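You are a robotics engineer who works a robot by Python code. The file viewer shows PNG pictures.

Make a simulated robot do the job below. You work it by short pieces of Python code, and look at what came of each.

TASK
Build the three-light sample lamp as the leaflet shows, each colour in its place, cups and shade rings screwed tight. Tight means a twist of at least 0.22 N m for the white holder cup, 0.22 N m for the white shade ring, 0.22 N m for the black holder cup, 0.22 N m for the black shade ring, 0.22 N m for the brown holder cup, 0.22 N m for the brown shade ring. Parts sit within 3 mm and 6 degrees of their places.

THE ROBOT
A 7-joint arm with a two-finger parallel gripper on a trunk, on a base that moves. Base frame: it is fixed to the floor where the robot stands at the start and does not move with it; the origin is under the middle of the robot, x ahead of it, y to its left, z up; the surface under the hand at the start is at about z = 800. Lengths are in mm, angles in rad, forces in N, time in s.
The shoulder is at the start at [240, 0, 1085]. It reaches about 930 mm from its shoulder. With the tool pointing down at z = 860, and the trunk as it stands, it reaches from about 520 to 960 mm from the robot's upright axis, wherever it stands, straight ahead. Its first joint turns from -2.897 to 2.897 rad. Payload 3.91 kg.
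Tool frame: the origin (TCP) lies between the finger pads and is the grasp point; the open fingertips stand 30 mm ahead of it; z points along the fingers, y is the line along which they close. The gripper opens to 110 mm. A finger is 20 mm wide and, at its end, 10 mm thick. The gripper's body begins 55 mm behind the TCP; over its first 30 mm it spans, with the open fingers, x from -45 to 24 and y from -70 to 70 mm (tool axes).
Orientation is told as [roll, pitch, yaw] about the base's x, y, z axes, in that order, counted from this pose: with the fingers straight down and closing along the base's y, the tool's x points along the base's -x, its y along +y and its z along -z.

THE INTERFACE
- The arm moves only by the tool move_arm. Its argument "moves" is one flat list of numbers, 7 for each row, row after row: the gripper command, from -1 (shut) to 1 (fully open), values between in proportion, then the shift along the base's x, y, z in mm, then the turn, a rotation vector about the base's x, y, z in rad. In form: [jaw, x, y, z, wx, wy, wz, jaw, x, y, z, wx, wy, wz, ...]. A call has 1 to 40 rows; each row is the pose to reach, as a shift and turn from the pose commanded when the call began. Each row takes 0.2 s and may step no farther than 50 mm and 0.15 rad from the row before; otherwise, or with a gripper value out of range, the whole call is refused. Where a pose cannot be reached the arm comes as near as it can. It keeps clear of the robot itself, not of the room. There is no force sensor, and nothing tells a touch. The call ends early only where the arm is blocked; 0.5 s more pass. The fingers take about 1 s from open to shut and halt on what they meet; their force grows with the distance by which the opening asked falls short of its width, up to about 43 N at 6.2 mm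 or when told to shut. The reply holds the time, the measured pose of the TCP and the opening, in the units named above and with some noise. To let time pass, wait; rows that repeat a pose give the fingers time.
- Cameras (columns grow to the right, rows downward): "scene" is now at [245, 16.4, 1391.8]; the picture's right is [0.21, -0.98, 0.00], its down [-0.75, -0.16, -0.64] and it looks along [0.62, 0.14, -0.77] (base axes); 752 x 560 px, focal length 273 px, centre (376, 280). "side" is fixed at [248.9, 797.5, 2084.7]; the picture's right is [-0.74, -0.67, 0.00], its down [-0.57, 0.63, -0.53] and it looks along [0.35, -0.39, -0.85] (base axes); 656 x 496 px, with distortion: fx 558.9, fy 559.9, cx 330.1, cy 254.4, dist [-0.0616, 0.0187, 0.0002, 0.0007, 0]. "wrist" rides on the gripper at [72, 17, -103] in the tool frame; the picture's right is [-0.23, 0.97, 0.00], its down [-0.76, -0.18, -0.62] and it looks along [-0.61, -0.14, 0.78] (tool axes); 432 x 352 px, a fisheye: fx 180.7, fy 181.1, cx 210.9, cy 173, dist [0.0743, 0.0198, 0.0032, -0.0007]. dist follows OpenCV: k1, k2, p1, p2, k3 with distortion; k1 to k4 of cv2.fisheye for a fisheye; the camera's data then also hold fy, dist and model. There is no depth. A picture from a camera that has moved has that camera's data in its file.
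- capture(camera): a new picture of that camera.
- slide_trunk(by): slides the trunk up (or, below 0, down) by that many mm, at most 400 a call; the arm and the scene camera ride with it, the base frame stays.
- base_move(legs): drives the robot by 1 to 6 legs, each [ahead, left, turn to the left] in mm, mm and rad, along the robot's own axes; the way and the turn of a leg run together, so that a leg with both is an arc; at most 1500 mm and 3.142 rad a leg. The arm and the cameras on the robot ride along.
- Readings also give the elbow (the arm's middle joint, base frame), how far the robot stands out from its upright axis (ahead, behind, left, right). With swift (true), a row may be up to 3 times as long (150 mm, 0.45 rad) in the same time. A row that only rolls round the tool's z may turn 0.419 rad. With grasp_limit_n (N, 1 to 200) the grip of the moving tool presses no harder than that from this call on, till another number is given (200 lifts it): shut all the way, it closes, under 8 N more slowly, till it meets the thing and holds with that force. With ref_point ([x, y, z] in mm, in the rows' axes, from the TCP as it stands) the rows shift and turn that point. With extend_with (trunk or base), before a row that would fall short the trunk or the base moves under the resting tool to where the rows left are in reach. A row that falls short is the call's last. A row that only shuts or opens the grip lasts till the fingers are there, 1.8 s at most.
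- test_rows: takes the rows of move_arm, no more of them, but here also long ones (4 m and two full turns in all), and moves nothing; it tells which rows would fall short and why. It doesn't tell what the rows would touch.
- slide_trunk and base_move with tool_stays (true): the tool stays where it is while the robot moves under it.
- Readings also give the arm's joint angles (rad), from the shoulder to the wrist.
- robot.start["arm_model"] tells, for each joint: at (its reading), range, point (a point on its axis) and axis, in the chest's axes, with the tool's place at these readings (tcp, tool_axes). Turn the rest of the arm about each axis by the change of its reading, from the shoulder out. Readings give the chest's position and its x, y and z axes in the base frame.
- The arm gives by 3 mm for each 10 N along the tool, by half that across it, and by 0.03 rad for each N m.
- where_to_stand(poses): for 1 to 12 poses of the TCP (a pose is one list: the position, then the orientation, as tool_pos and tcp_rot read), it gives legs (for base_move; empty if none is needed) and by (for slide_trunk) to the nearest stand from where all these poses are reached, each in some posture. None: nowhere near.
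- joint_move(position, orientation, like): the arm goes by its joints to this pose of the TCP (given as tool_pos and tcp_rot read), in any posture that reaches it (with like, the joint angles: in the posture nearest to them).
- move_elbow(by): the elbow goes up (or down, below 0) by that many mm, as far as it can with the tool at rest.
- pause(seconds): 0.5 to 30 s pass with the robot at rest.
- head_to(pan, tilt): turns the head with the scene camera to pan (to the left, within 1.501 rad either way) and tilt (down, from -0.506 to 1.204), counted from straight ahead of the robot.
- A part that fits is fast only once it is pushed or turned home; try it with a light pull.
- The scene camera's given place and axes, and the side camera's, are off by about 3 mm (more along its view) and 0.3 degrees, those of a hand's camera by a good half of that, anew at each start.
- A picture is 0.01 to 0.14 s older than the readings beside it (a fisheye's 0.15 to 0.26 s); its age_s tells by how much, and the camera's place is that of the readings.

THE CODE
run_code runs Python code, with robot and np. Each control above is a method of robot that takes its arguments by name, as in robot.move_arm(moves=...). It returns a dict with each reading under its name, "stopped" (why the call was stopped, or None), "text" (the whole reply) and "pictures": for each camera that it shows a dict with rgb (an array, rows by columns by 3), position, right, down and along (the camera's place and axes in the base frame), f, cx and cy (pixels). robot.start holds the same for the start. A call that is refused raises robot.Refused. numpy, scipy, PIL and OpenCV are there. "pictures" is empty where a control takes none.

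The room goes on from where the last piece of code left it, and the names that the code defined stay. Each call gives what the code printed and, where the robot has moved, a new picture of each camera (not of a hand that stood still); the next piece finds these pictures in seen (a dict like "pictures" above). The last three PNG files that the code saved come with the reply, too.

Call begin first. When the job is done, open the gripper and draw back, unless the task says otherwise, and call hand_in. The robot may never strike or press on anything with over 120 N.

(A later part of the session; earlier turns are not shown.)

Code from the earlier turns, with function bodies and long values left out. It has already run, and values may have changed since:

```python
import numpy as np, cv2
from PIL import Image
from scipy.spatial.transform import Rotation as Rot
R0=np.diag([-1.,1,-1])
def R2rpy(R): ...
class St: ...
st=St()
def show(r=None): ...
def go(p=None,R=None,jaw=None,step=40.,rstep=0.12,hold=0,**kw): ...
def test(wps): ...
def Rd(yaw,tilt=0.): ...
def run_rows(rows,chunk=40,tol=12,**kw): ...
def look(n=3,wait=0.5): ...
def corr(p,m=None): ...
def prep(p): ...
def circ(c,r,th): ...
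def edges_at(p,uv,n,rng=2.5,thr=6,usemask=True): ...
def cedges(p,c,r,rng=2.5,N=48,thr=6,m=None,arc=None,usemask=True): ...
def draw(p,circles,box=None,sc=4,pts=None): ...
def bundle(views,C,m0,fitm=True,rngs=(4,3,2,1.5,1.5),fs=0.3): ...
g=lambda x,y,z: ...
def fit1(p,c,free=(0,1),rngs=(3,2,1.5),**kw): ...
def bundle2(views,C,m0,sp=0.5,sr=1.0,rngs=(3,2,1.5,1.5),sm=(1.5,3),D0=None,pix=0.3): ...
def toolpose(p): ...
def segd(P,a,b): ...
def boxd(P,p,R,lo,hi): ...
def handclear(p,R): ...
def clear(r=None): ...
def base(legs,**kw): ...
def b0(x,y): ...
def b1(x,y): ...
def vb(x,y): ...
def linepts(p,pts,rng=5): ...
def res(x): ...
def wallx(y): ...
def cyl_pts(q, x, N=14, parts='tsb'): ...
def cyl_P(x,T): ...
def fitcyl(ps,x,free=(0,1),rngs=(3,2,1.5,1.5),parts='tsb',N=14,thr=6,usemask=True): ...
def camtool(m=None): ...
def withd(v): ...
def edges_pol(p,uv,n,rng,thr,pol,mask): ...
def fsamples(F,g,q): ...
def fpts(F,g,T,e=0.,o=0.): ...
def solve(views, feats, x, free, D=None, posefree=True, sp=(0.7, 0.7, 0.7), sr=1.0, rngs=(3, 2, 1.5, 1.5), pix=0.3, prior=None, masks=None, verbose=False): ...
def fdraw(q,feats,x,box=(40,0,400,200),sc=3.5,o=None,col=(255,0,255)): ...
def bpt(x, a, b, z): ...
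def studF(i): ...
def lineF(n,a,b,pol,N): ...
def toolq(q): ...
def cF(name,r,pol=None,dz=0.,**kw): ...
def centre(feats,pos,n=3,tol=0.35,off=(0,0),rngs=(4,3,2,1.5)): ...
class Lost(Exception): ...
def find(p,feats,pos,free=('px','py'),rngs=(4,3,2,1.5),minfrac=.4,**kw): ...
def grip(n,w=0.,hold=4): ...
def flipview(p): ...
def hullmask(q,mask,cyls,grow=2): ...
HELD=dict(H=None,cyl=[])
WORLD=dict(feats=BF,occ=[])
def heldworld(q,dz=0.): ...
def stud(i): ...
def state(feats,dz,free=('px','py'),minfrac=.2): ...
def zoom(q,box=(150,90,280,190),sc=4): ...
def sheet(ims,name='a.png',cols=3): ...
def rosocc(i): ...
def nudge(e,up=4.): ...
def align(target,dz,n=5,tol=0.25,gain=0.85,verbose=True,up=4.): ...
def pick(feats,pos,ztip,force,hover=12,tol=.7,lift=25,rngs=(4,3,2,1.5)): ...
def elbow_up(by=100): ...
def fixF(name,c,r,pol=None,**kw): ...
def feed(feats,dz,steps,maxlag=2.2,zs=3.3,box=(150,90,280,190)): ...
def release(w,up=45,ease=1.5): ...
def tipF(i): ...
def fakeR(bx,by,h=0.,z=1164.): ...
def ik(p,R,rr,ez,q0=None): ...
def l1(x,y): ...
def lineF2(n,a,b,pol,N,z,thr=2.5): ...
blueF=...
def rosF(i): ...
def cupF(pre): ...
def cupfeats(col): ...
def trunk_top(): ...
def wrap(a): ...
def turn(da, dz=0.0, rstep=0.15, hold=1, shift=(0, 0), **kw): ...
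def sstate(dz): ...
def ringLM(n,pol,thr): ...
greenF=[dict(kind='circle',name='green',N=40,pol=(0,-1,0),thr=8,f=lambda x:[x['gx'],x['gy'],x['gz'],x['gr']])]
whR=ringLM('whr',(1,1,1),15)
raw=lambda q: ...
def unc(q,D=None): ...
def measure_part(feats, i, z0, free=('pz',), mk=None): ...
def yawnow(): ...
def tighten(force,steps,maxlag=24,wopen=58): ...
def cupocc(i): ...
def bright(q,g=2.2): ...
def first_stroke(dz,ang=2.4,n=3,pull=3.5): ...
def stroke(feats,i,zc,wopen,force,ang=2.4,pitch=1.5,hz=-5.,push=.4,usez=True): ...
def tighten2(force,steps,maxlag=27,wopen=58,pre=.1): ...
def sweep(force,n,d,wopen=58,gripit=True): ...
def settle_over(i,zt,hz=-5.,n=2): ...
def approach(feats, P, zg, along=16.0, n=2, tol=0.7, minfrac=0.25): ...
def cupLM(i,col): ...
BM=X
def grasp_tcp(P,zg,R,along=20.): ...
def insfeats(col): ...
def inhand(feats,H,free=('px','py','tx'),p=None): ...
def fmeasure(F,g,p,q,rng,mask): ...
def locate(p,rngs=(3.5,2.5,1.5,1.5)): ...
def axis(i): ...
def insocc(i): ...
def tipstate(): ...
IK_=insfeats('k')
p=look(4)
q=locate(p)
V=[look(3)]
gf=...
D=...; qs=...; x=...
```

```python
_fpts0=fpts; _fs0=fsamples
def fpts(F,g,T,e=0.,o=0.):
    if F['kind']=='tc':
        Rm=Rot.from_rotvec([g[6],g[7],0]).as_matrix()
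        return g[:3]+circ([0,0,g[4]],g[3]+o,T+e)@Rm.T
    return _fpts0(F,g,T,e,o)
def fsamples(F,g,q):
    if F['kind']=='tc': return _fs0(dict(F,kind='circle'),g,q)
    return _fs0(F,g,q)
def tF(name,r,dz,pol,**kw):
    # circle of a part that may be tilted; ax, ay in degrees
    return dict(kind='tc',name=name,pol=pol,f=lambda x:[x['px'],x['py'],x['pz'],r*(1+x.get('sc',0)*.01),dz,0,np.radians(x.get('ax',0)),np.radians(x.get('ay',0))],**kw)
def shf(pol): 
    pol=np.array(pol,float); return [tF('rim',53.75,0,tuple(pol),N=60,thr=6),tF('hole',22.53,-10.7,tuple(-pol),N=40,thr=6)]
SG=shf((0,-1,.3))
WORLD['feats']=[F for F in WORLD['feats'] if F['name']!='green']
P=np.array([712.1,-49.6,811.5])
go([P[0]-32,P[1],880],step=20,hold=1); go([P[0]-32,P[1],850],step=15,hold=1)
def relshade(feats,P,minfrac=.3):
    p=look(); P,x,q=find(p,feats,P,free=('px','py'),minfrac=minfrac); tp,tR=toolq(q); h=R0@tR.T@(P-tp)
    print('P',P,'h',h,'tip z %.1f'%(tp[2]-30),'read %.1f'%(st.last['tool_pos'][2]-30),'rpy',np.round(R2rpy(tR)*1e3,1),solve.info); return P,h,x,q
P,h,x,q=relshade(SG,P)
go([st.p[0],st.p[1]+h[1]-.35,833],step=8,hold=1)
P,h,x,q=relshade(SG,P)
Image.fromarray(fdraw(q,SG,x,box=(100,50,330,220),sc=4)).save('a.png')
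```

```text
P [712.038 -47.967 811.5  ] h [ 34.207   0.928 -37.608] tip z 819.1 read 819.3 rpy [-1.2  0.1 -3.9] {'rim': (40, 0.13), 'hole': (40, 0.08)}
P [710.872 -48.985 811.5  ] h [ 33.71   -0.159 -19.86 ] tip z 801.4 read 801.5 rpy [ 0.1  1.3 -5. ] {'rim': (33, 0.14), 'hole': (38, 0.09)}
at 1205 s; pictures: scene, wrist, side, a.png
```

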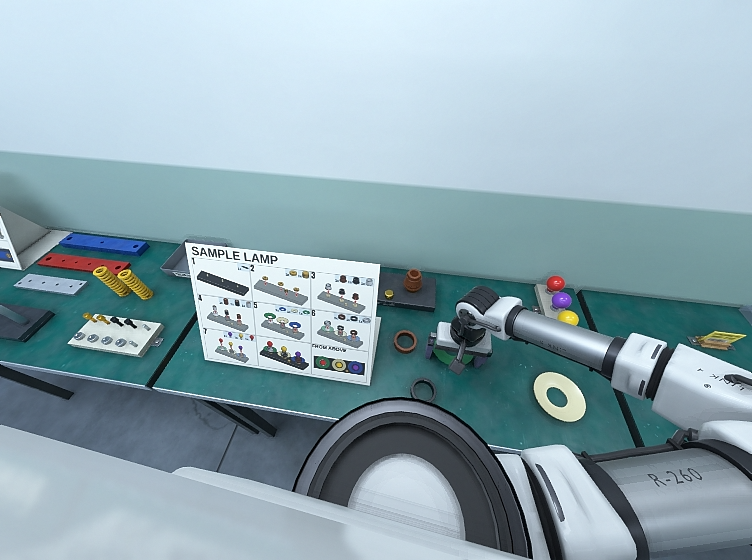

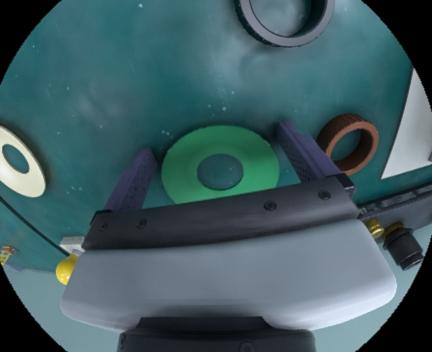

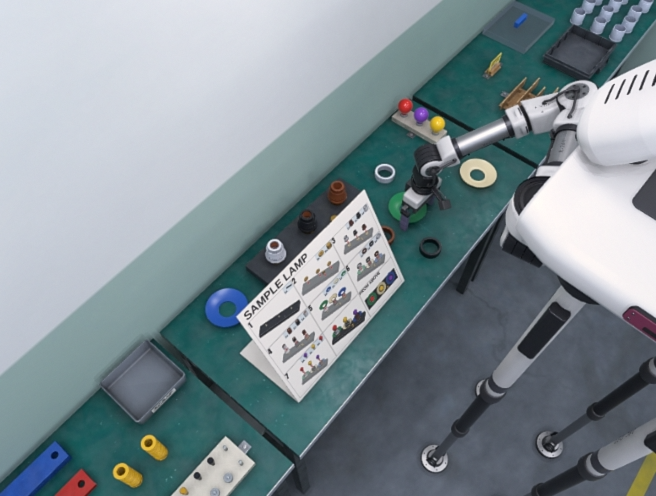

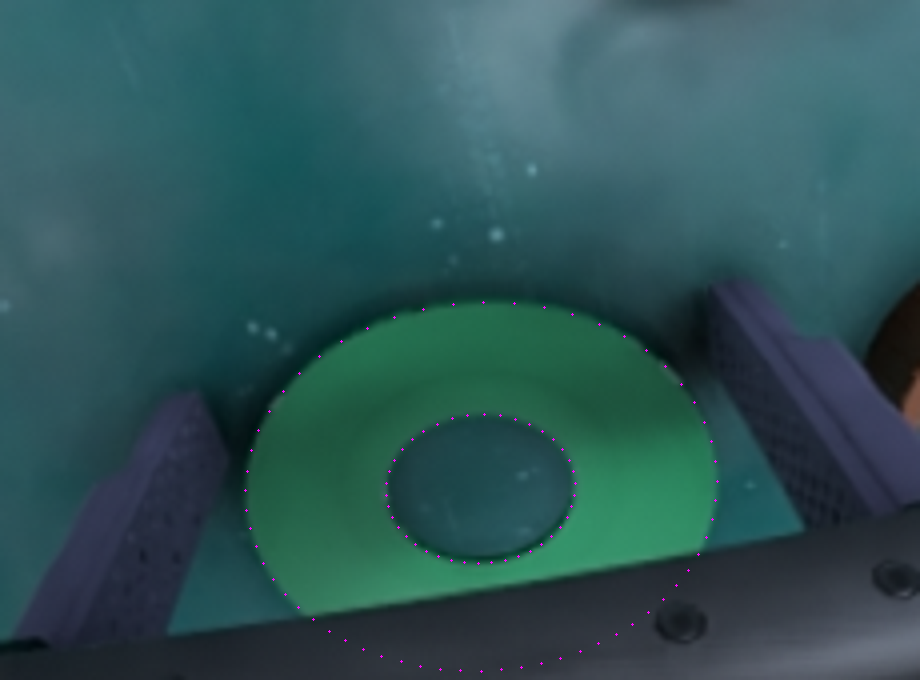

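```python
go(st.p+[16,-.4,.6],step=8,hold=1)
P,h,x,q=relshade(SG,P)
go(st.p+[h[0]*.6,(h[1]-.35)*.8,0],step=6,hold=1)
P,h,x,q=relshade(SG,P)
go(st.p+[h[0],(h[1]-.35)*.8,0],step=4,hold=1)
P,h,x,q=relshade(SG,P)
Image.fromarray(fdraw(q,SG,x,box=(100,50,330,220),sc=4)).save('a.png')
```

```text
P [712.333 -49.299 811.5  ] h [ 16.957  -0.142 -19.953] tip z 801.5 read 802.1 rpy [ 1.3  1.4 -3.5] {'rim': (31, 0.32), 'hole': (40, 0.19)}
P [712.31  -48.116 811.5  ] h [  8.369  -0.099 -21.464] tip z 803.0 read 803.6 rpy [-0.2 -0.7 -3.5] {'rim': (33, 0.13), 'hole': (40, 0.1)}
P [712.491 -50.555 811.5  ] h [  0.041   1.079 -22.323] tip z 803.8 read 802.8 rpy [ 0.3  2.4 -3.7] {'rim': (38, 0.32), 'hole': (40, 0.12)}
at 1209 s; pictures: scene, wrist, side, a.png
```

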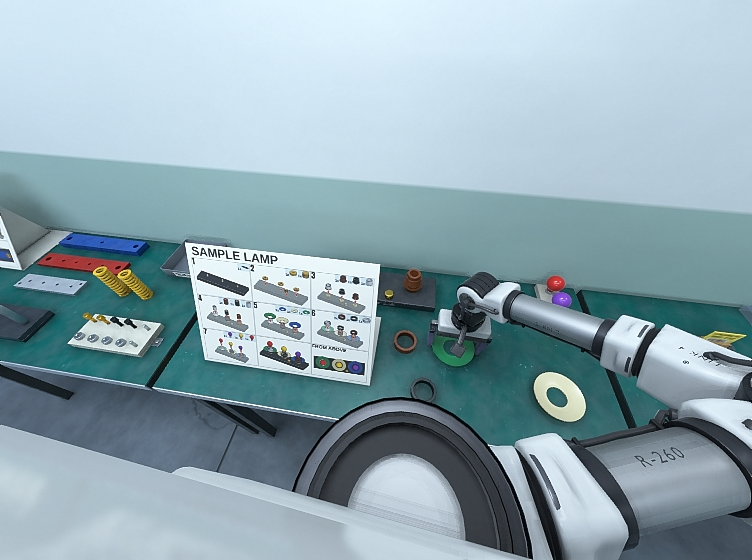

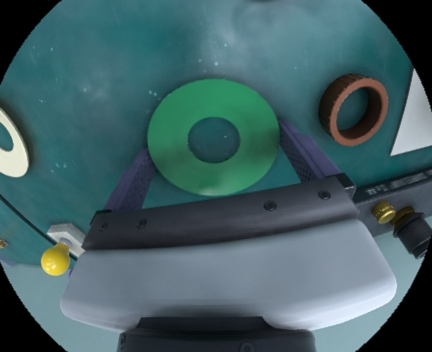

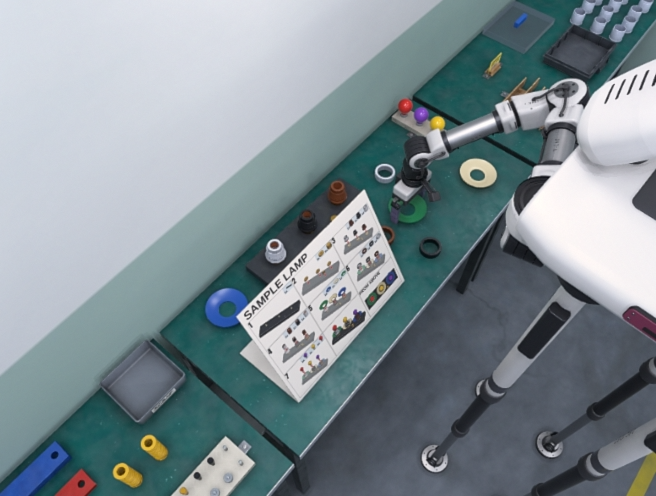

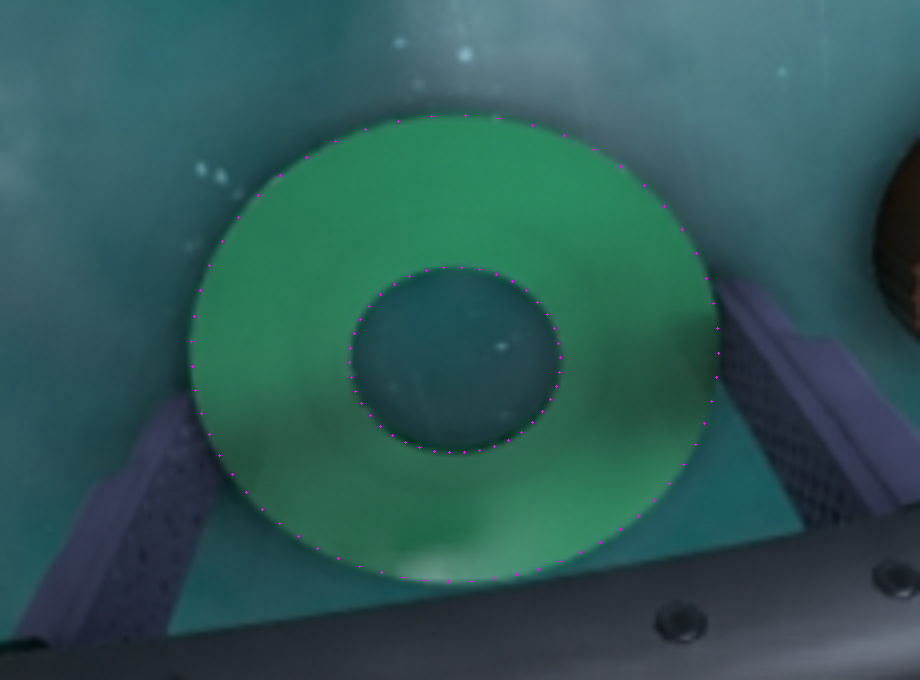

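```python
grip(12,hold=4); show()
go(st.p+[0,0,25],step=8,hold=1); show()
def inshade(feats,H,p=None,free=('px','py','pz','ax','ay'),rngs=(3,2,1.5,1.5),verbose=True):
    p=p or look(3); qq=flipview(p)
    x,_,_=solve([qq],feats,dict(px=H[0],py=H[1],pz=H[2],ax=HELD.get('ax',0.),ay=HELD.get('ay',0.),sc=0.),list(free),posefree=False,rngs=rngs)
    if verbose: print({k:round(float(v),2) for k,v in x.items()},solve.info,solve.sd)
    return x,qq
x,qq=inshade(SG,[0,.4,-21.5])
Image.fromarray(fdraw(qq,SG,x,box=(100,50,330,220),sc=4)).save('a.png')
```

```text
t 1210.4 pos [713.5, -50.5, 832.8] rot [0.001, 0.0, -0.002] w 107.0 q [1.304, 1.724, -2.011, 2.185, -1.7, 1.124, -2.283] elb [477.5, -271.8, 1200.3] stop None
t 1211.5 pos [715.5, -49.3, 859.5] rot [0.0, 0.0, -0.002] w 107.0 q [1.318, 1.765, -1.957, 2.208, -1.642, 1.145, -2.293] elb [469.4, -272.3, 1213.5] stop None
{'px': -0.09, 'py': 0.14, 'pz': -22.05, 'ax': -0.05, 'ay': -0.43, 'sc': 0.0} {'rim': (37, 0.13), 'hole': (40, 0.51)} [0.068 0.082 0.225 0.249 0.324]
at 1212 s; pictures: scene, wrist, side, a.png
```

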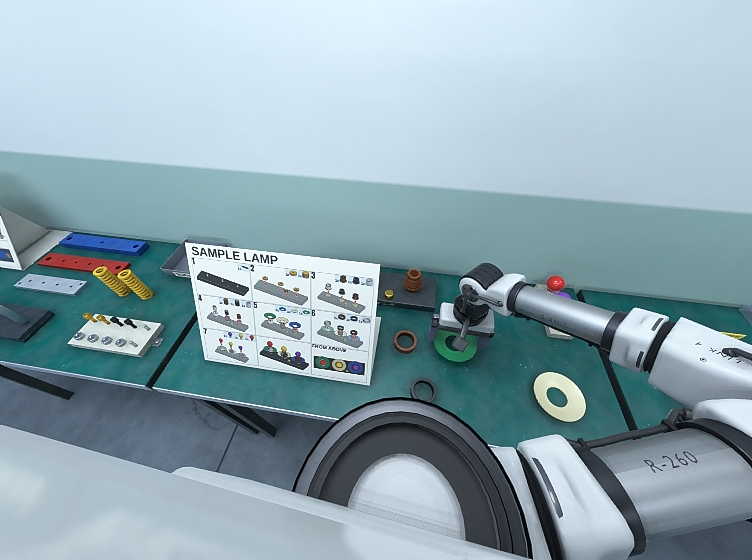

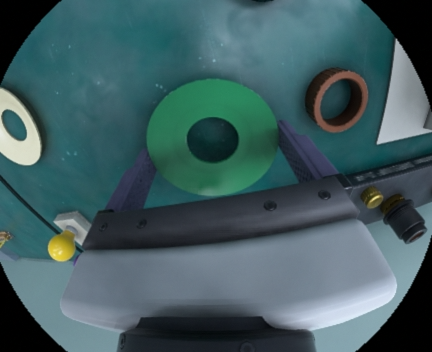

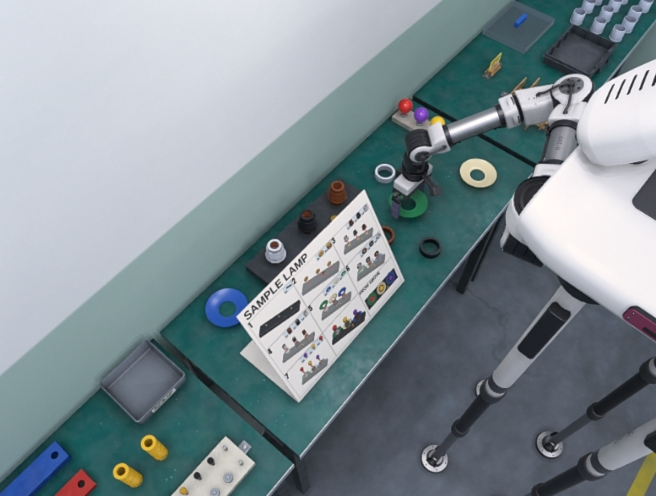

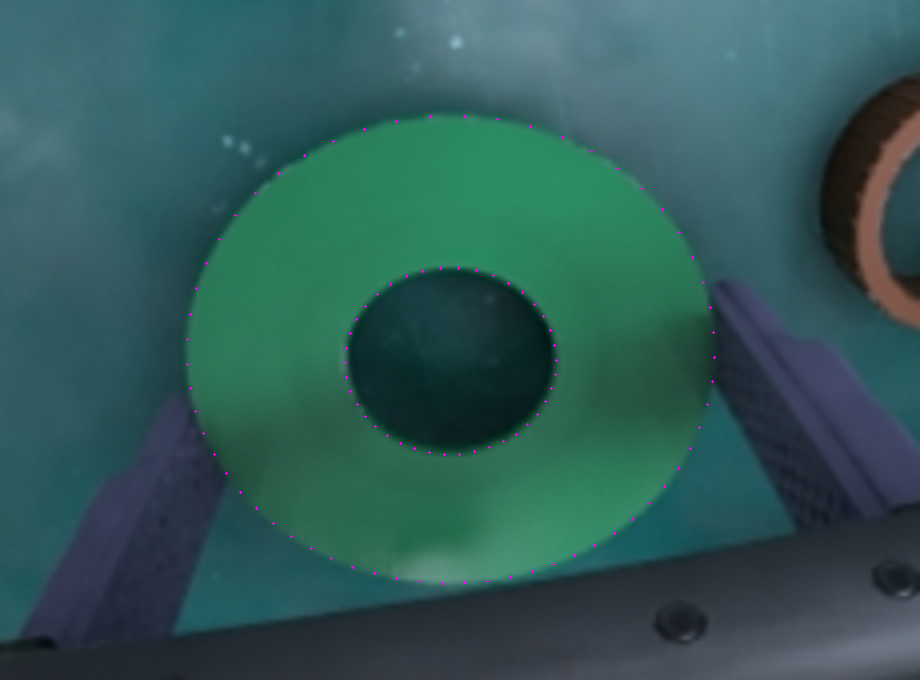

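```python
H=np.array([x['px'],x['py'],x['pz']]); HELD.update(H=H,cyl=[(0,-11.5,54.5,24)],ax=0.,ay=0.)
go([740,-50,965],step=25); go([865,40,975],step=25); trunk_top(); elbow_up(120); print(clear())
go([865,200,975],step=25,hold=1); show(); print(clear())
x,qq=inshade(SG,H)
go([864,262,975],step=25,hold=1); show(); print(clear())
```

```text
trunk [256.4, 69.5, 1163.7]
elbow [595.5, -128.8, 1349.8] None
{'upper': 293, 'fore': 146, 'hand': (75, 38), 'elbwall': 308}
t 1219.1 pos [865.0, 199.5, 978.5] rot [0.0, 0.0, -0.004] w 107.0 q [0.539, 1.923, -1.85, 1.712, -1.244, 1.262, -2.086] elb [660.9, -84.9, 1281.1] stop None
{'upper': 234, 'fore': 104, 'hand': (38, 32), 'elbwall': 236}
{'px': -0.2, 'py': 0.18, 'pz': -21.6, 'ax': 0.32, 'ay': -0.43, 'sc': 0.0} {'rim': (24, 0.17), 'hole': (39, 0.13)} [0.077 0.088 0.257 0.443 0.363]
t 1220.7 pos [863.4, 261.6, 977.3] rot [0.0, 0.0, -0.004] w 107.0 q [0.391, 1.901, -1.854, 1.635, -1.244, 1.283, -2.009] elb [685.6, -38.8, 1275.6] stop None
{'upper': 202, 'fore': 102, 'hand': (40, 31), 'elbwall': 213}
at 1221 s; pictures: scene, wrist, side
```

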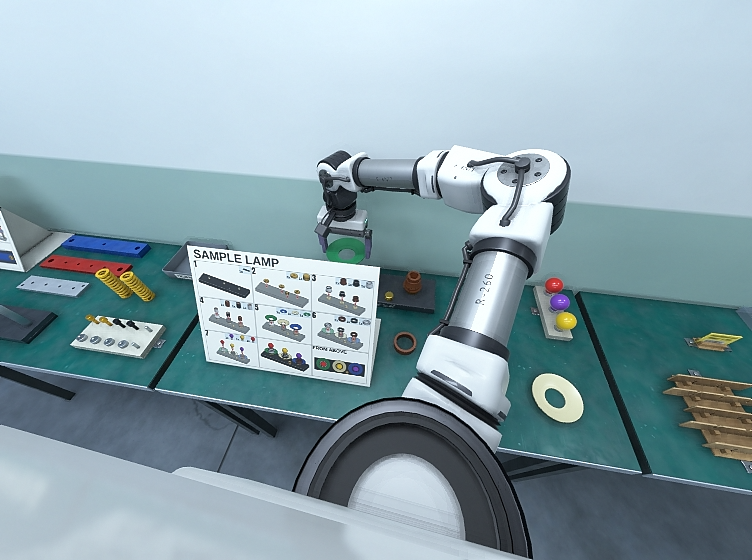

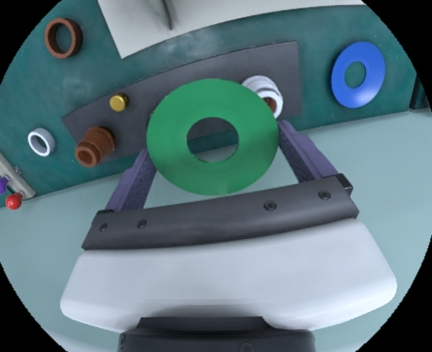

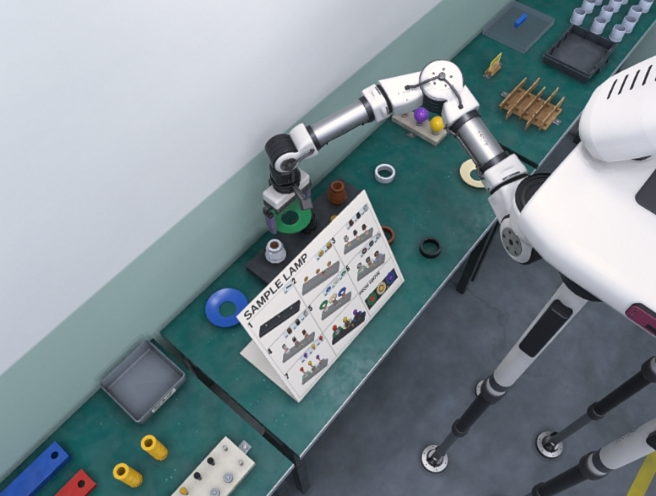

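```python
a=axis(1)
go([a[0]+1,a[1],975],step=25,hold=1); elbow_up(60); print(clear())
go([a[0]+1,a[1],891+33.5+8],step=15,hold=1); print(clear())
q,W,e=align(axis(1),-11,n=3,tol=.5)
x,qq=inshade(SG,H,p=q) if False else inshade(SG,H)
o=fdraw(q,WORLD['feats'],BM,box=(0,0,432,220),sc=3); Image.fromarray(o).save('a.png')
```

```text
elbow [678.5, 50.6, 1327.6] None
{'upper': 203, 'fore': 116, 'hand': (43, 28), 'elbwall': 218}
{'upper': 167, 'fore': 84, 'hand': (43, 28), 'elbwall': 197}
 held [862.735 324.669 901.742] err [ 0.   -0.22] rpy [-0.3  2.4 -2.9] sd [0.199 0.163 0.095] {'foot': (36, 0.17), 'footR': (12, 0.07), 'knob': (24, 0.39), 'front': (58, 0.18), 'back': (10, 0.3), 'right': (8, 0.41), 'left': (10, 0.14), 'blue': (40, 0.12), 'bluei': (24, 0.07), 'whr': (24, 0.31), 'whri': (28, 0.33)}
{'px': -0.16, 'py': 0.2, 'pz': -22.26, 'ax': -0.33, 'ay': 0.05, 'sc': 0.0} {'rim': (25, 0.12), 'hole': (34, 0.23)} [0.075 0.088 0.255 0.391 0.351]
at 1225 s; pictures: scene, wrist, side, a.png
```

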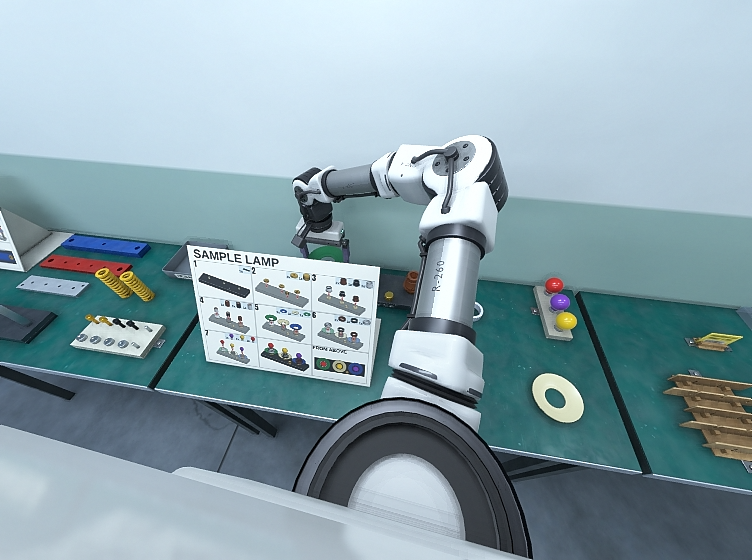

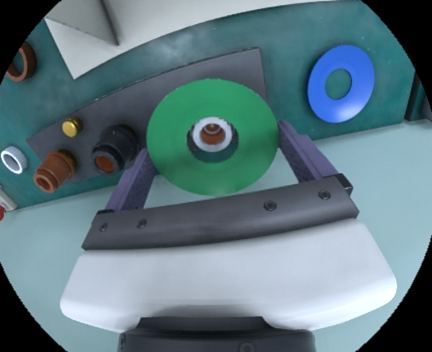

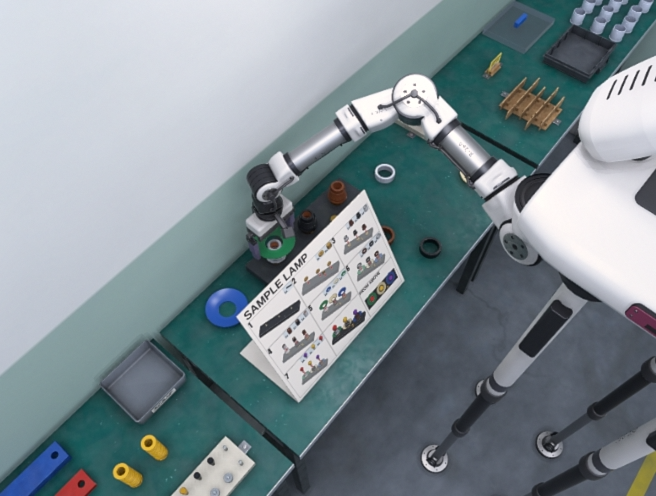

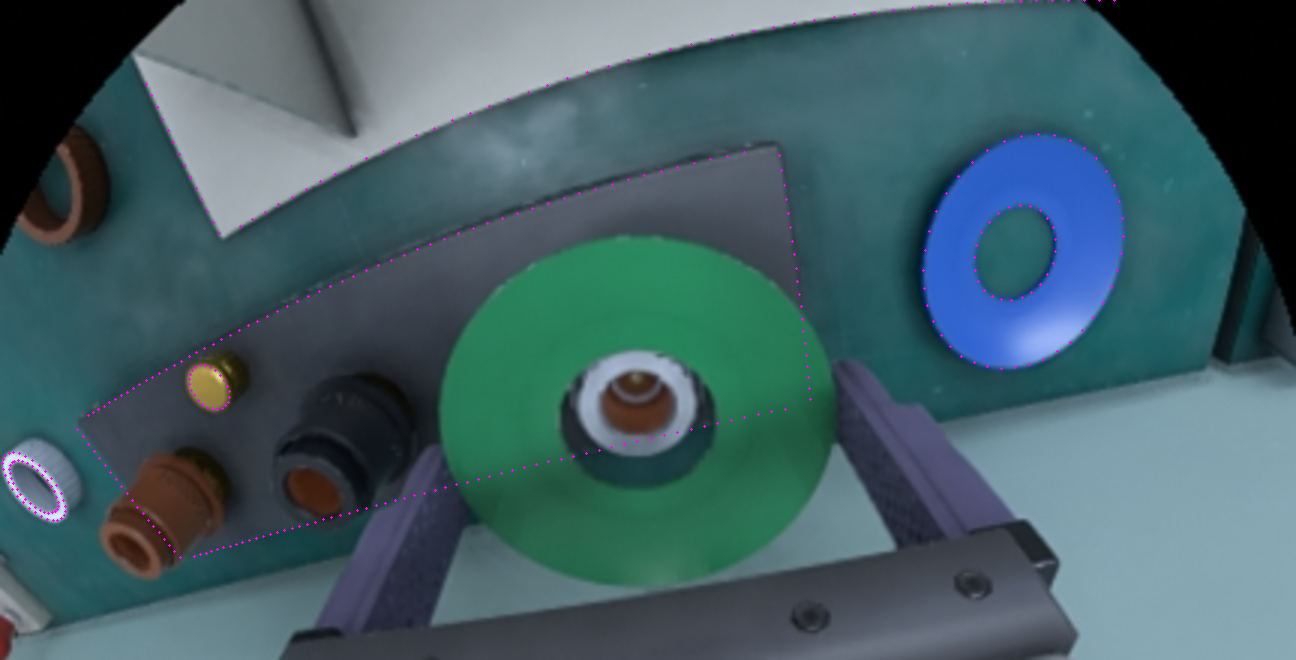

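```python
def shstate(feats):
    p=look(); q=locate(p); tp,tR=toolq(q)
    x,qq=inshade(feats,HELD['H'],p=p,verbose=False)
    Hn=np.array([x['px'],x['py'],x['pz']]); W=heldworld(q,-11.5)
    print('hole',np.round(W,2),'lag',np.round(tp-st.p,1),'dH',np.round(Hn-HELD['H'],1),'tilt %.1f %.1f'%(x['ax'],x['ay']),'w',p['w'],{k:v[0] for k,v in solve.info.items()})
    return q,W,tp-st.p,x
def shfeed(feats,steps,maxlag=2.,maxtilt=3.):
    q,W,l0,x=shstate(feats); ims=[zoom(q,(120,60,310,210),2.5)]
    for d in steps:
        go(st.p+[0,0,-d],step=3,hold=1); q,W,l,x=shstate(feats); ims.append(zoom(q,(120,60,310,210),2.5))
        if l[2]-l0[2]>maxlag or max(abs(x['ax']),abs(x['ay']))>maxtilt or x['pz']-HELD['H'][2]>2: print('  resistance'); break
    sheet(ims[-6:]); return q,W,x
go(st.p+[0,0,-18],step=6,hold=1)
q,W,e=align(axis(1),-11,n=4,tol=.3,up=3)
q,W,x=shfeed(SG,[3,2,2,2,3])
```

```text
held [862.815 325.238 883.078] err [-0.08 -0.79] rpy [-0.3  1.  -2.9] sd [0.181 0.154 0.088] {'foot': (33, 0.24), 'footR': (10, 0.05), 'knob': (24, 0.29), 'front': (58, 0.19), 'back': (8, 0.1), 'right': (7, 0.22), 'left': (10, 0.15), 'blue': (40, 0.13), 'bluei': (24, 0.08), 'whr': (17, 0.35), 'whri': (17, 0.31)}
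 held [862.313 324.069 882.825] err [0.422 0.379] rpy [ 0.   3.5 -3.4] sd [0.183 0.151 0.09 ] 
 held [862.377 324.032 883.004] err [0.358 0.416] rpy [-0.1  3.5 -3.6] sd [0.183 0.15  0.088] 
 held [863.346 324.363 882.708] err [-0.61   0.086] rpy [-0.1  2.  -3.1] sd [0.181 0.153 0.087] 
 held [862.968 324.235 883.177] err [-0.233  0.213] rpy [ 0.1  1.8 -3.1] sd [0.184 0.154 0.092] 
hole [863.01 324.22 882.72] lag [-0.7 -0.4  1.8] dH [-0.   0.1  1. ] tilt -0.6 -1.4 w 107.0 {'rim': 25, 'hole': 38}
hole [863.05 324.37 879.48] lag [-0.6 -0.3  1.5] dH [-0.7 -0.3  7.1] tilt 2.4 -10.4 w 107.0 {'rim': 23, 'hole': 20}
  resistance
at 1234 s; pictures: scene, wrist, side, a.png
```

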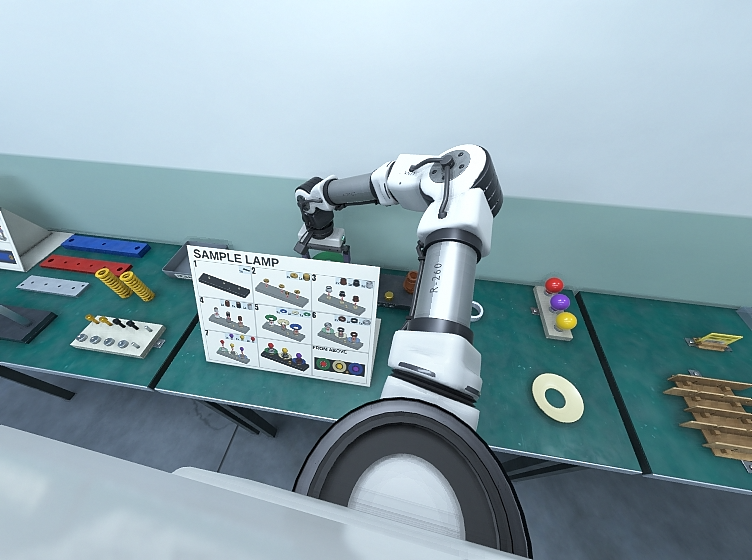

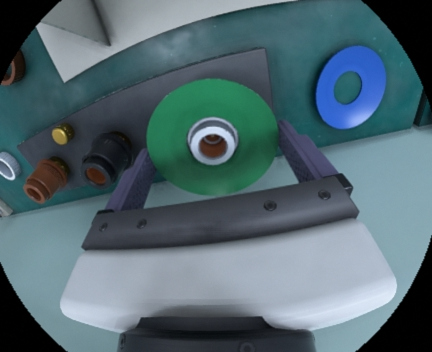

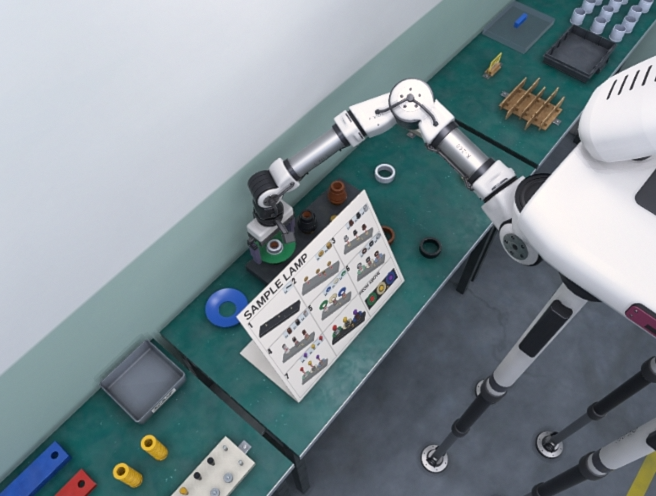

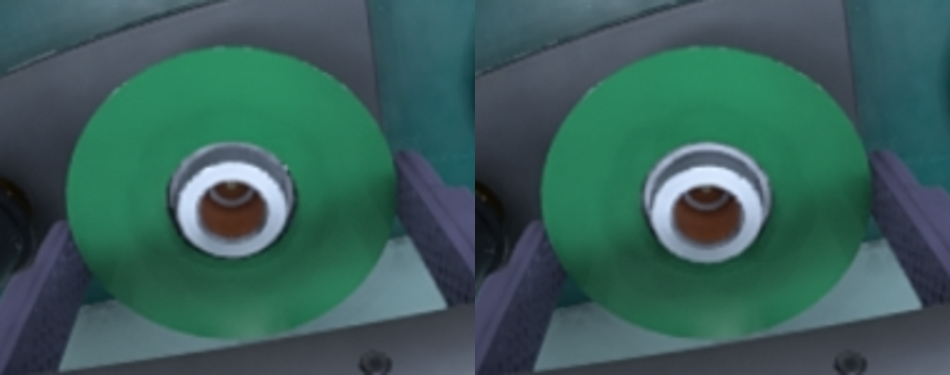

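```python
SG=shf((.5,-1,.5))
q,W,x=shfeed(SG,[1.5,2,2,3])
```

```text
hole [863.03 324.35 879.48] lag [-0.6 -0.3  1.5] dH [-0.1  0.1 -0. ] tilt -0.2 -0.3 w 107.0 {'rim': 34, 'hole': 40}
hole [863.12 324.21 877.7 ] lag [-0.5 -0.4  1.3] dH [-0.1  0.1  0.1] tilt -0.2 -0.2 w 107.0 {'rim': 34, 'hole': 31}
hole [863.09 324.14 875.9 ] lag [-0.6 -0.5  1.5] dH [-0.1  0.1  0.2] tilt -0.3 0.1 w 107.0 {'rim': 34, 'hole': 28}
hole [863.05 324.13 873.74] lag [-0.6 -0.5  1.3] dH [-0.1  0.1  0.2] tilt -0.1 0.1 w 107.0 {'rim': 34, 'hole': 28}
hole [862.99 325.06 870.93] lag [-0.6  0.4  1.5] dH [-0.1  0.1  0. ] tilt -0.0 -0.2 w 107.0 {'rim': 33, 'hole': 25}
at 1239 s; pictures: scene, wrist, side, a.png
```

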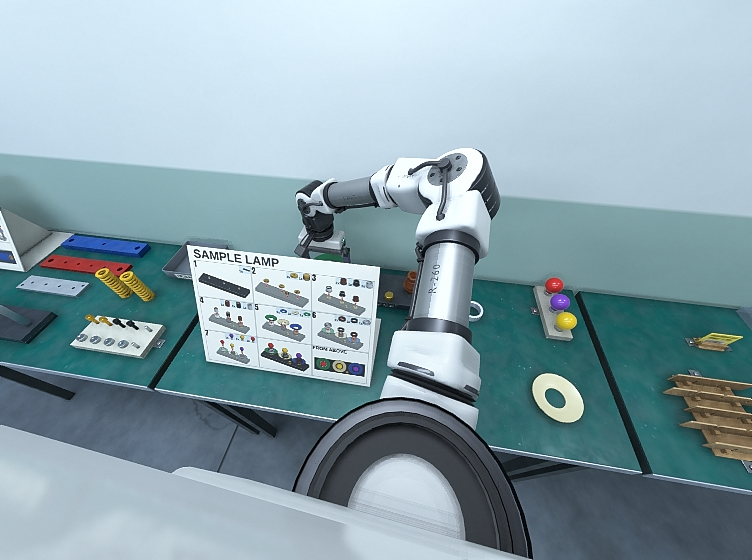

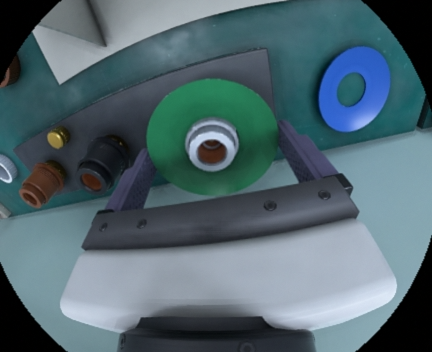

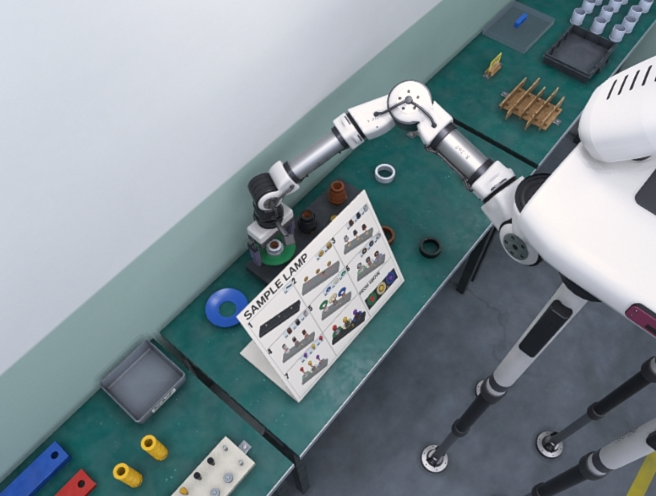

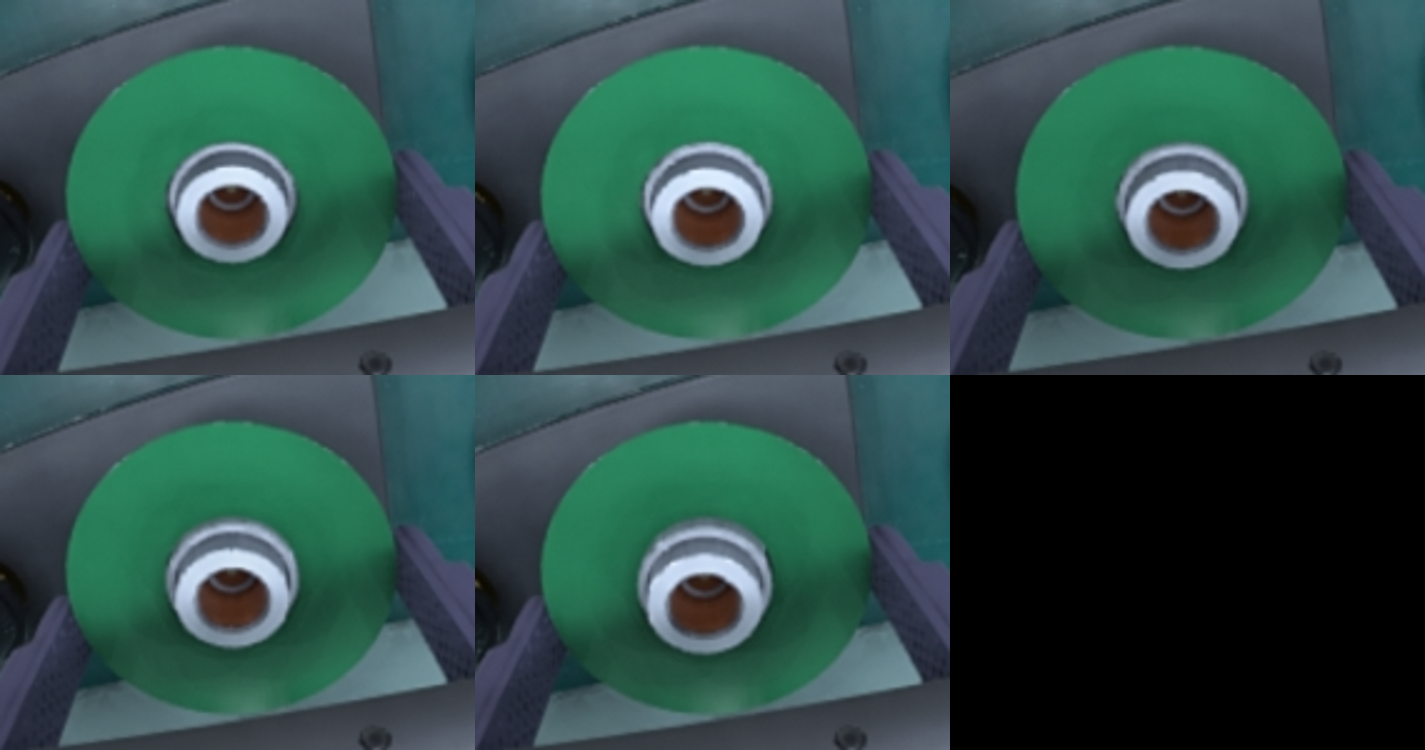

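```python
SGr=[SG[0],dict(SG[1],arc=(-1.1,1.1),N=18)]
q,W,x=shfeed(SGr,[6,6,4,2,2,1.5,1.5,1.5],maxlag=1.5); print(clear())
```

```text
hole [862.97 325.02 870.98] lag [-0.7  0.4  1.5] dH [-0.1  0.1  0. ] tilt -0.1 -0.3 w 107.0 {'rim': 33, 'hole': 18}
hole [863.02 325.15 865.22] lag [-0.6  0.5  1.8] dH [-0.1  0.1 -0.1] tilt -0.1 -0.2 w 107.0 {'rim': 32, 'hole': 18}
hole [863.12 324.02 859.04] lag [-0.6 -0.6  1.6] dH [-0.2  0.1  0. ] tilt 0.7 0.5 w 107.0 {'rim': 29, 'hole': 18}
hole [863.24 324.08 854.39] lag [-0.3 -0.6  0.9] dH [-0.1  0.1 -0.1] tilt -0.2 0.1 w 107.0 {'rim': 29, 'hole': 18}
hole [863.12 324.49 852.67] lag [-0.5 -0.1  1.2] dH [-0.2  0.1 -0.1] tilt 0.0 0.2 w 107.0 {'rim': 29, 'hole': 18}
hole [863.07 324.52 850.45] lag [-0.6 -0.1  1. ] dH [-0.2  0.  -0.2] tilt 1.3 0.5 w 107.0 {'rim': 28, 'hole': 18}
hole [863.18 324.51 849.25] lag [-0.5 -0.2  1.3] dH [-0.1  0.1 -0.1] tilt 0.5 0.1 w 107.0 {'rim': 28, 'hole': 18}
hole [863.17 324.52 849.24] lag [-0.5 -0.1  2.8] dH [-0.1  0.1 -0. ] tilt 0.0 -0.1 w 107.0 {'rim': 29, 'hole': 18}
hole [863.18 324.53 849.22] lag [-0.5 -0.1  4.3] dH [-0.2  0.1  0.1] tilt -0.2 -0.0 w 107.0 {'rim': 30, 'hole': 18}
  resistance
{'upper': 139, 'fore': 53, 'hand': (56, 28), 'elbwall': 188}
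at 1248 s; pictures: scene, wrist, side, a.png
```

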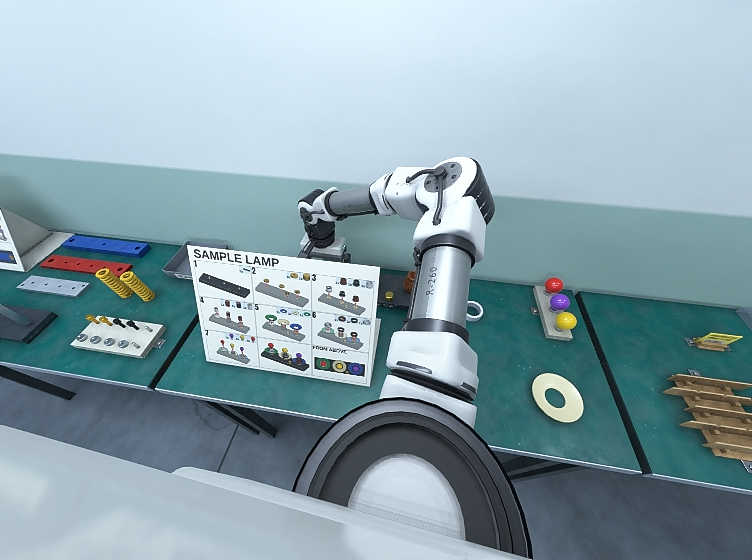

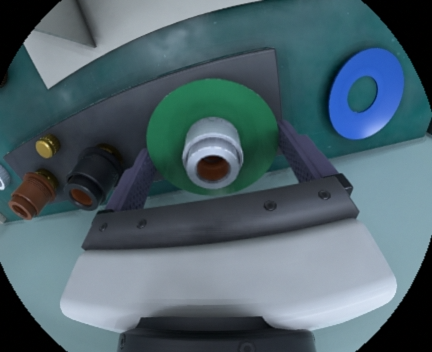

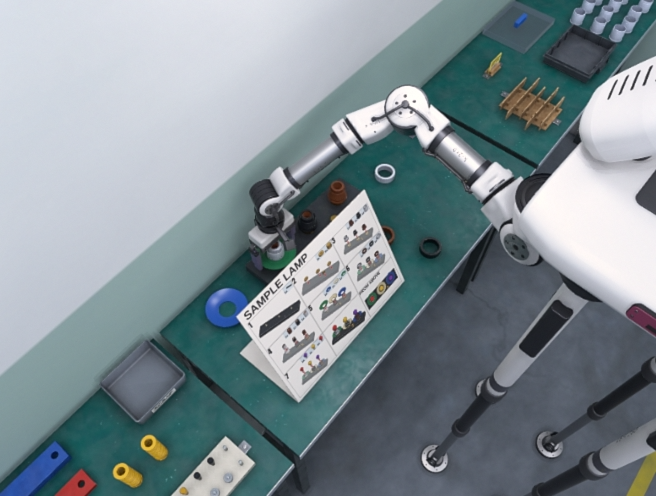

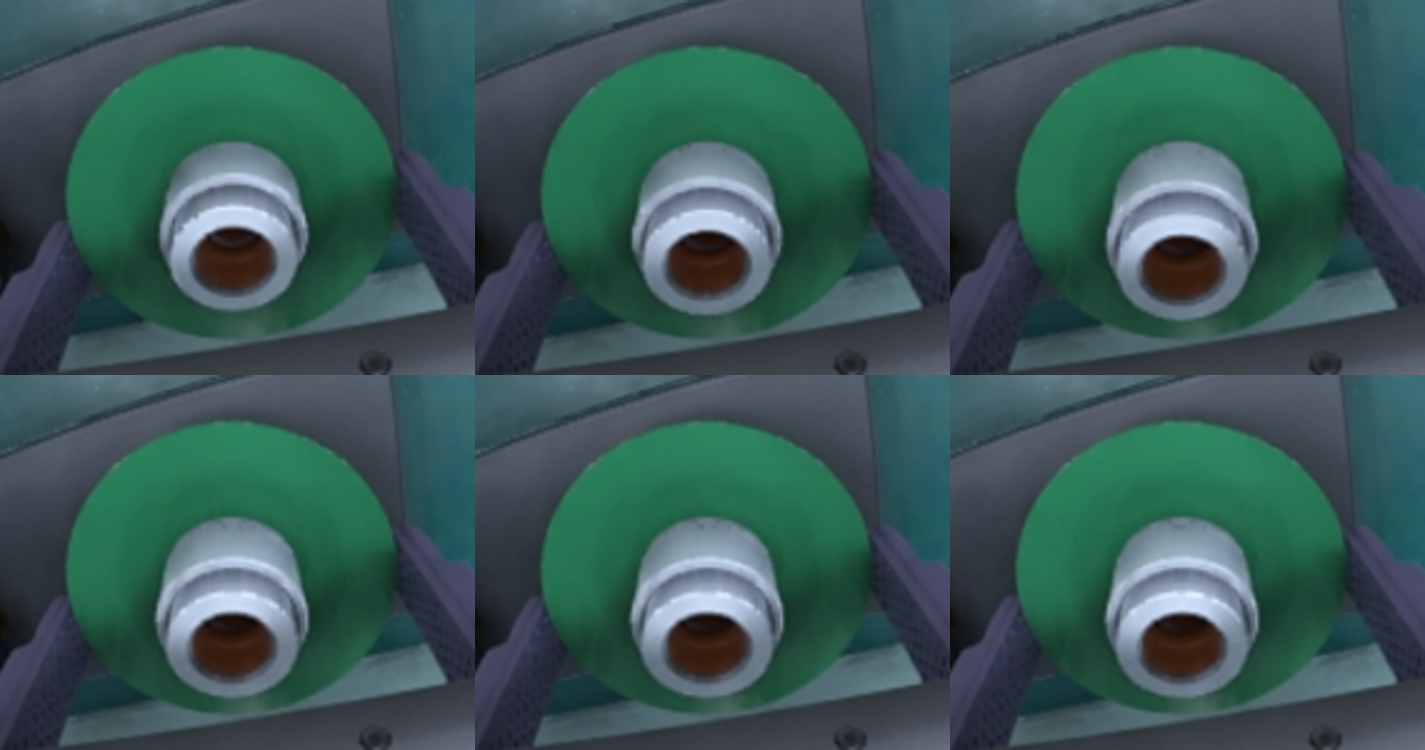

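```python
go(st.p+[0,0,2.8],step=3,hold=1)
run_rows([(st.p,st.R,1.)]*4); HELD['H']=None; print(st.last['width'])
go(st.p+[0,0,12],step=3,hold=1)
go(st.p+[0,0,50],step=12,hold=1)
def shocc(i): a=axis(i); return (a[0],a[1],849,861,25,55)
WORLD['occ']=[insocc(3),insocc(2),insocc(1),shocc(1)]
def placed_shade(feats,i):
    p=look(3); q=locate(p); a=axis(i); m=hullmask(q,p['mask'],[(a[0],a[1],860,891,22,19)],2)
    x,_,_=solve([q],feats[:1],dict(px=a[0],py=a[1],pz=860.8,ax=0.,ay=0.),['px','py','pz','ax','ay'],posefree=False,masks=[m],rngs=(3,2,1.5,1.5))
    print({k:round(float(v),2) for k,v in x.items()},solve.info,solve.sd); return x,q
x,q=placed_shade(SG,1)
Image.fromarray(fdraw(q,SG[:1],x,box=(100,30,330,200),sc=4)).save('a.png')
```

```text
109.8
{'px': 862.96, 'py': 325.2, 'pz': 861.67, 'ax': -0.64, 'ay': 0.37} {'rim': (60, 0.07)} [0.084 0.109 0.288 0.376 0.373]
at 1253 s; pictures: scene, wrist, side, a.png
```

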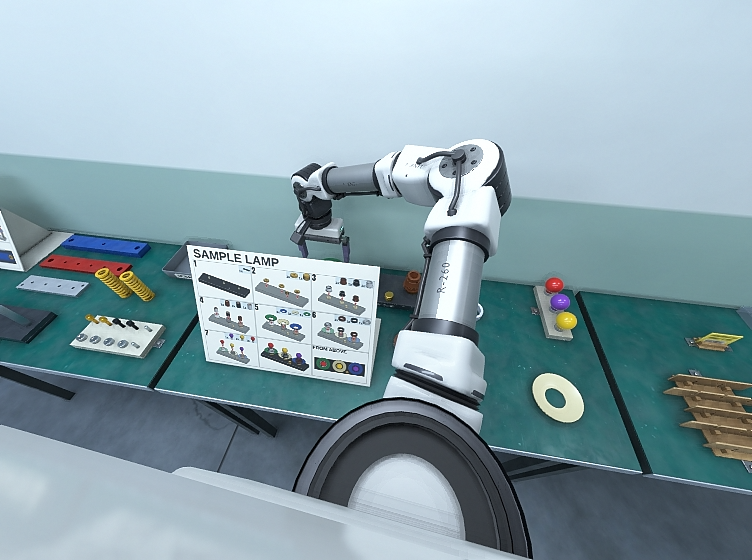

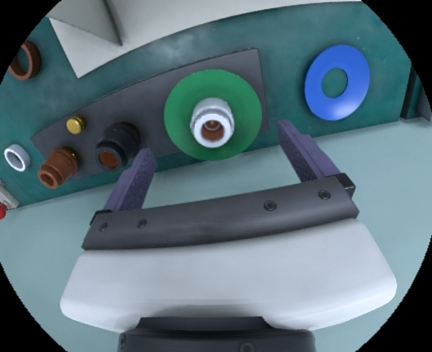

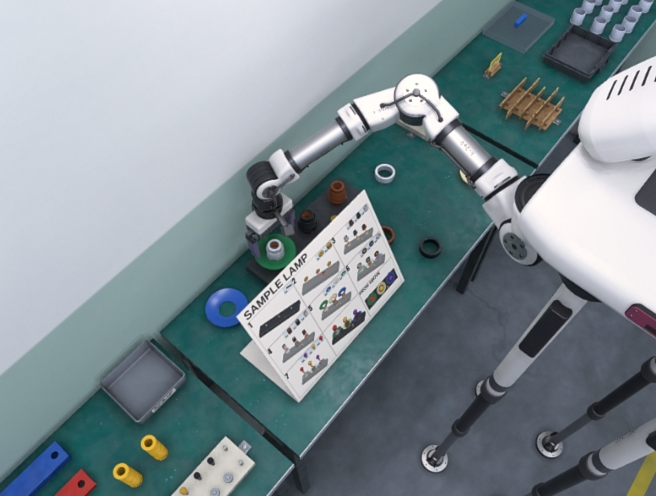

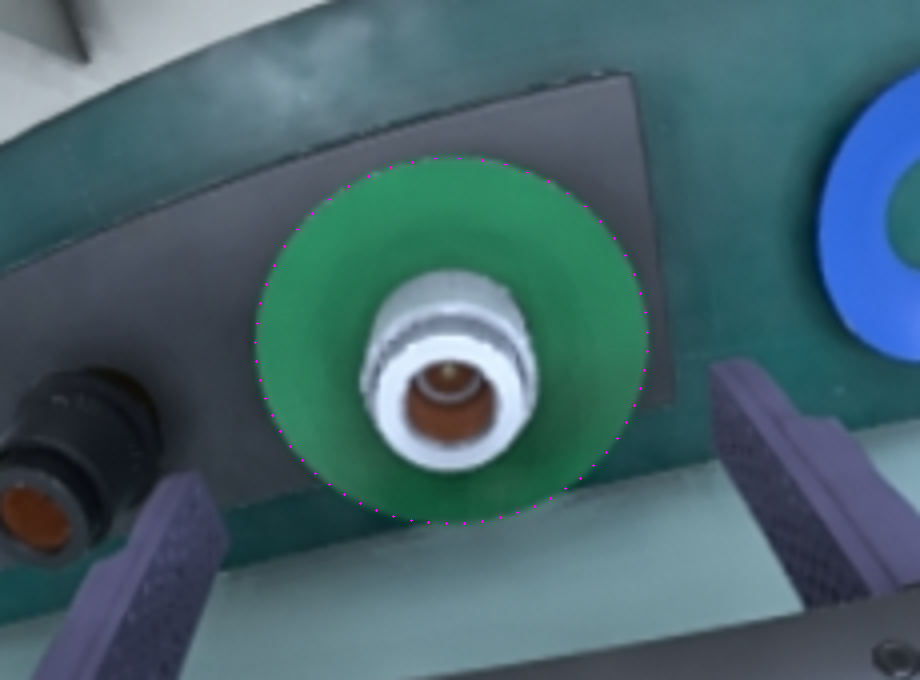

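```python
go([863,324,978],step=20); go([865,40,978],step=35); 
Y=-.5
print(test([(np.array([700,-220,960.]),Rd(Y),1),(np.array([605,-273,880.]),Rd(Y),1),(np.array([605,-273,833.]),Rd(Y),1),(np.array([633,-289,833.]),Rd(Y),1)]))
go([700,-220,960],Rd(Y),step=35); go([625,-285,895],step=30,hold=1); show()
SC=shf((-1,-.6,-.2))
P,x,q=find(look(),SC,[632.8,-288.8,811.5],rngs=(6,4,3,2,1.5)); print(P,solve.info)
x2,_,_=solve([q],SC,dict(x,sc=0.),['px','py','sc'],posefree=False); print(x2)
Image.fromarray(fdraw(q,SC,x,box=(100,30,330,200),sc=4)).save('a.png')
```

```text
every row is in reach
t 1259.5 pos [624.7, -287.6, 896.9] rot [0.001, 0.004, -0.495] w 109.8 q [1.838, 1.806, -1.901, 1.995, -1.478, 1.178, -2.566] elb [291.6, -279.9, 1234.7] stop None
[ 632.328 -288.194  811.5  ] {'rim': (60, 0.09), 'hole': (40, 0.24)}
{'px': np.float64(632.3541904415089), 'py': np.float64(-288.2122891842688), 'pz': 811.5, 'dr': 0.0, 'sc': np.float64(0.10295275604698054)}
at 1260 s; pictures: scene, wrist, side, a.png
```

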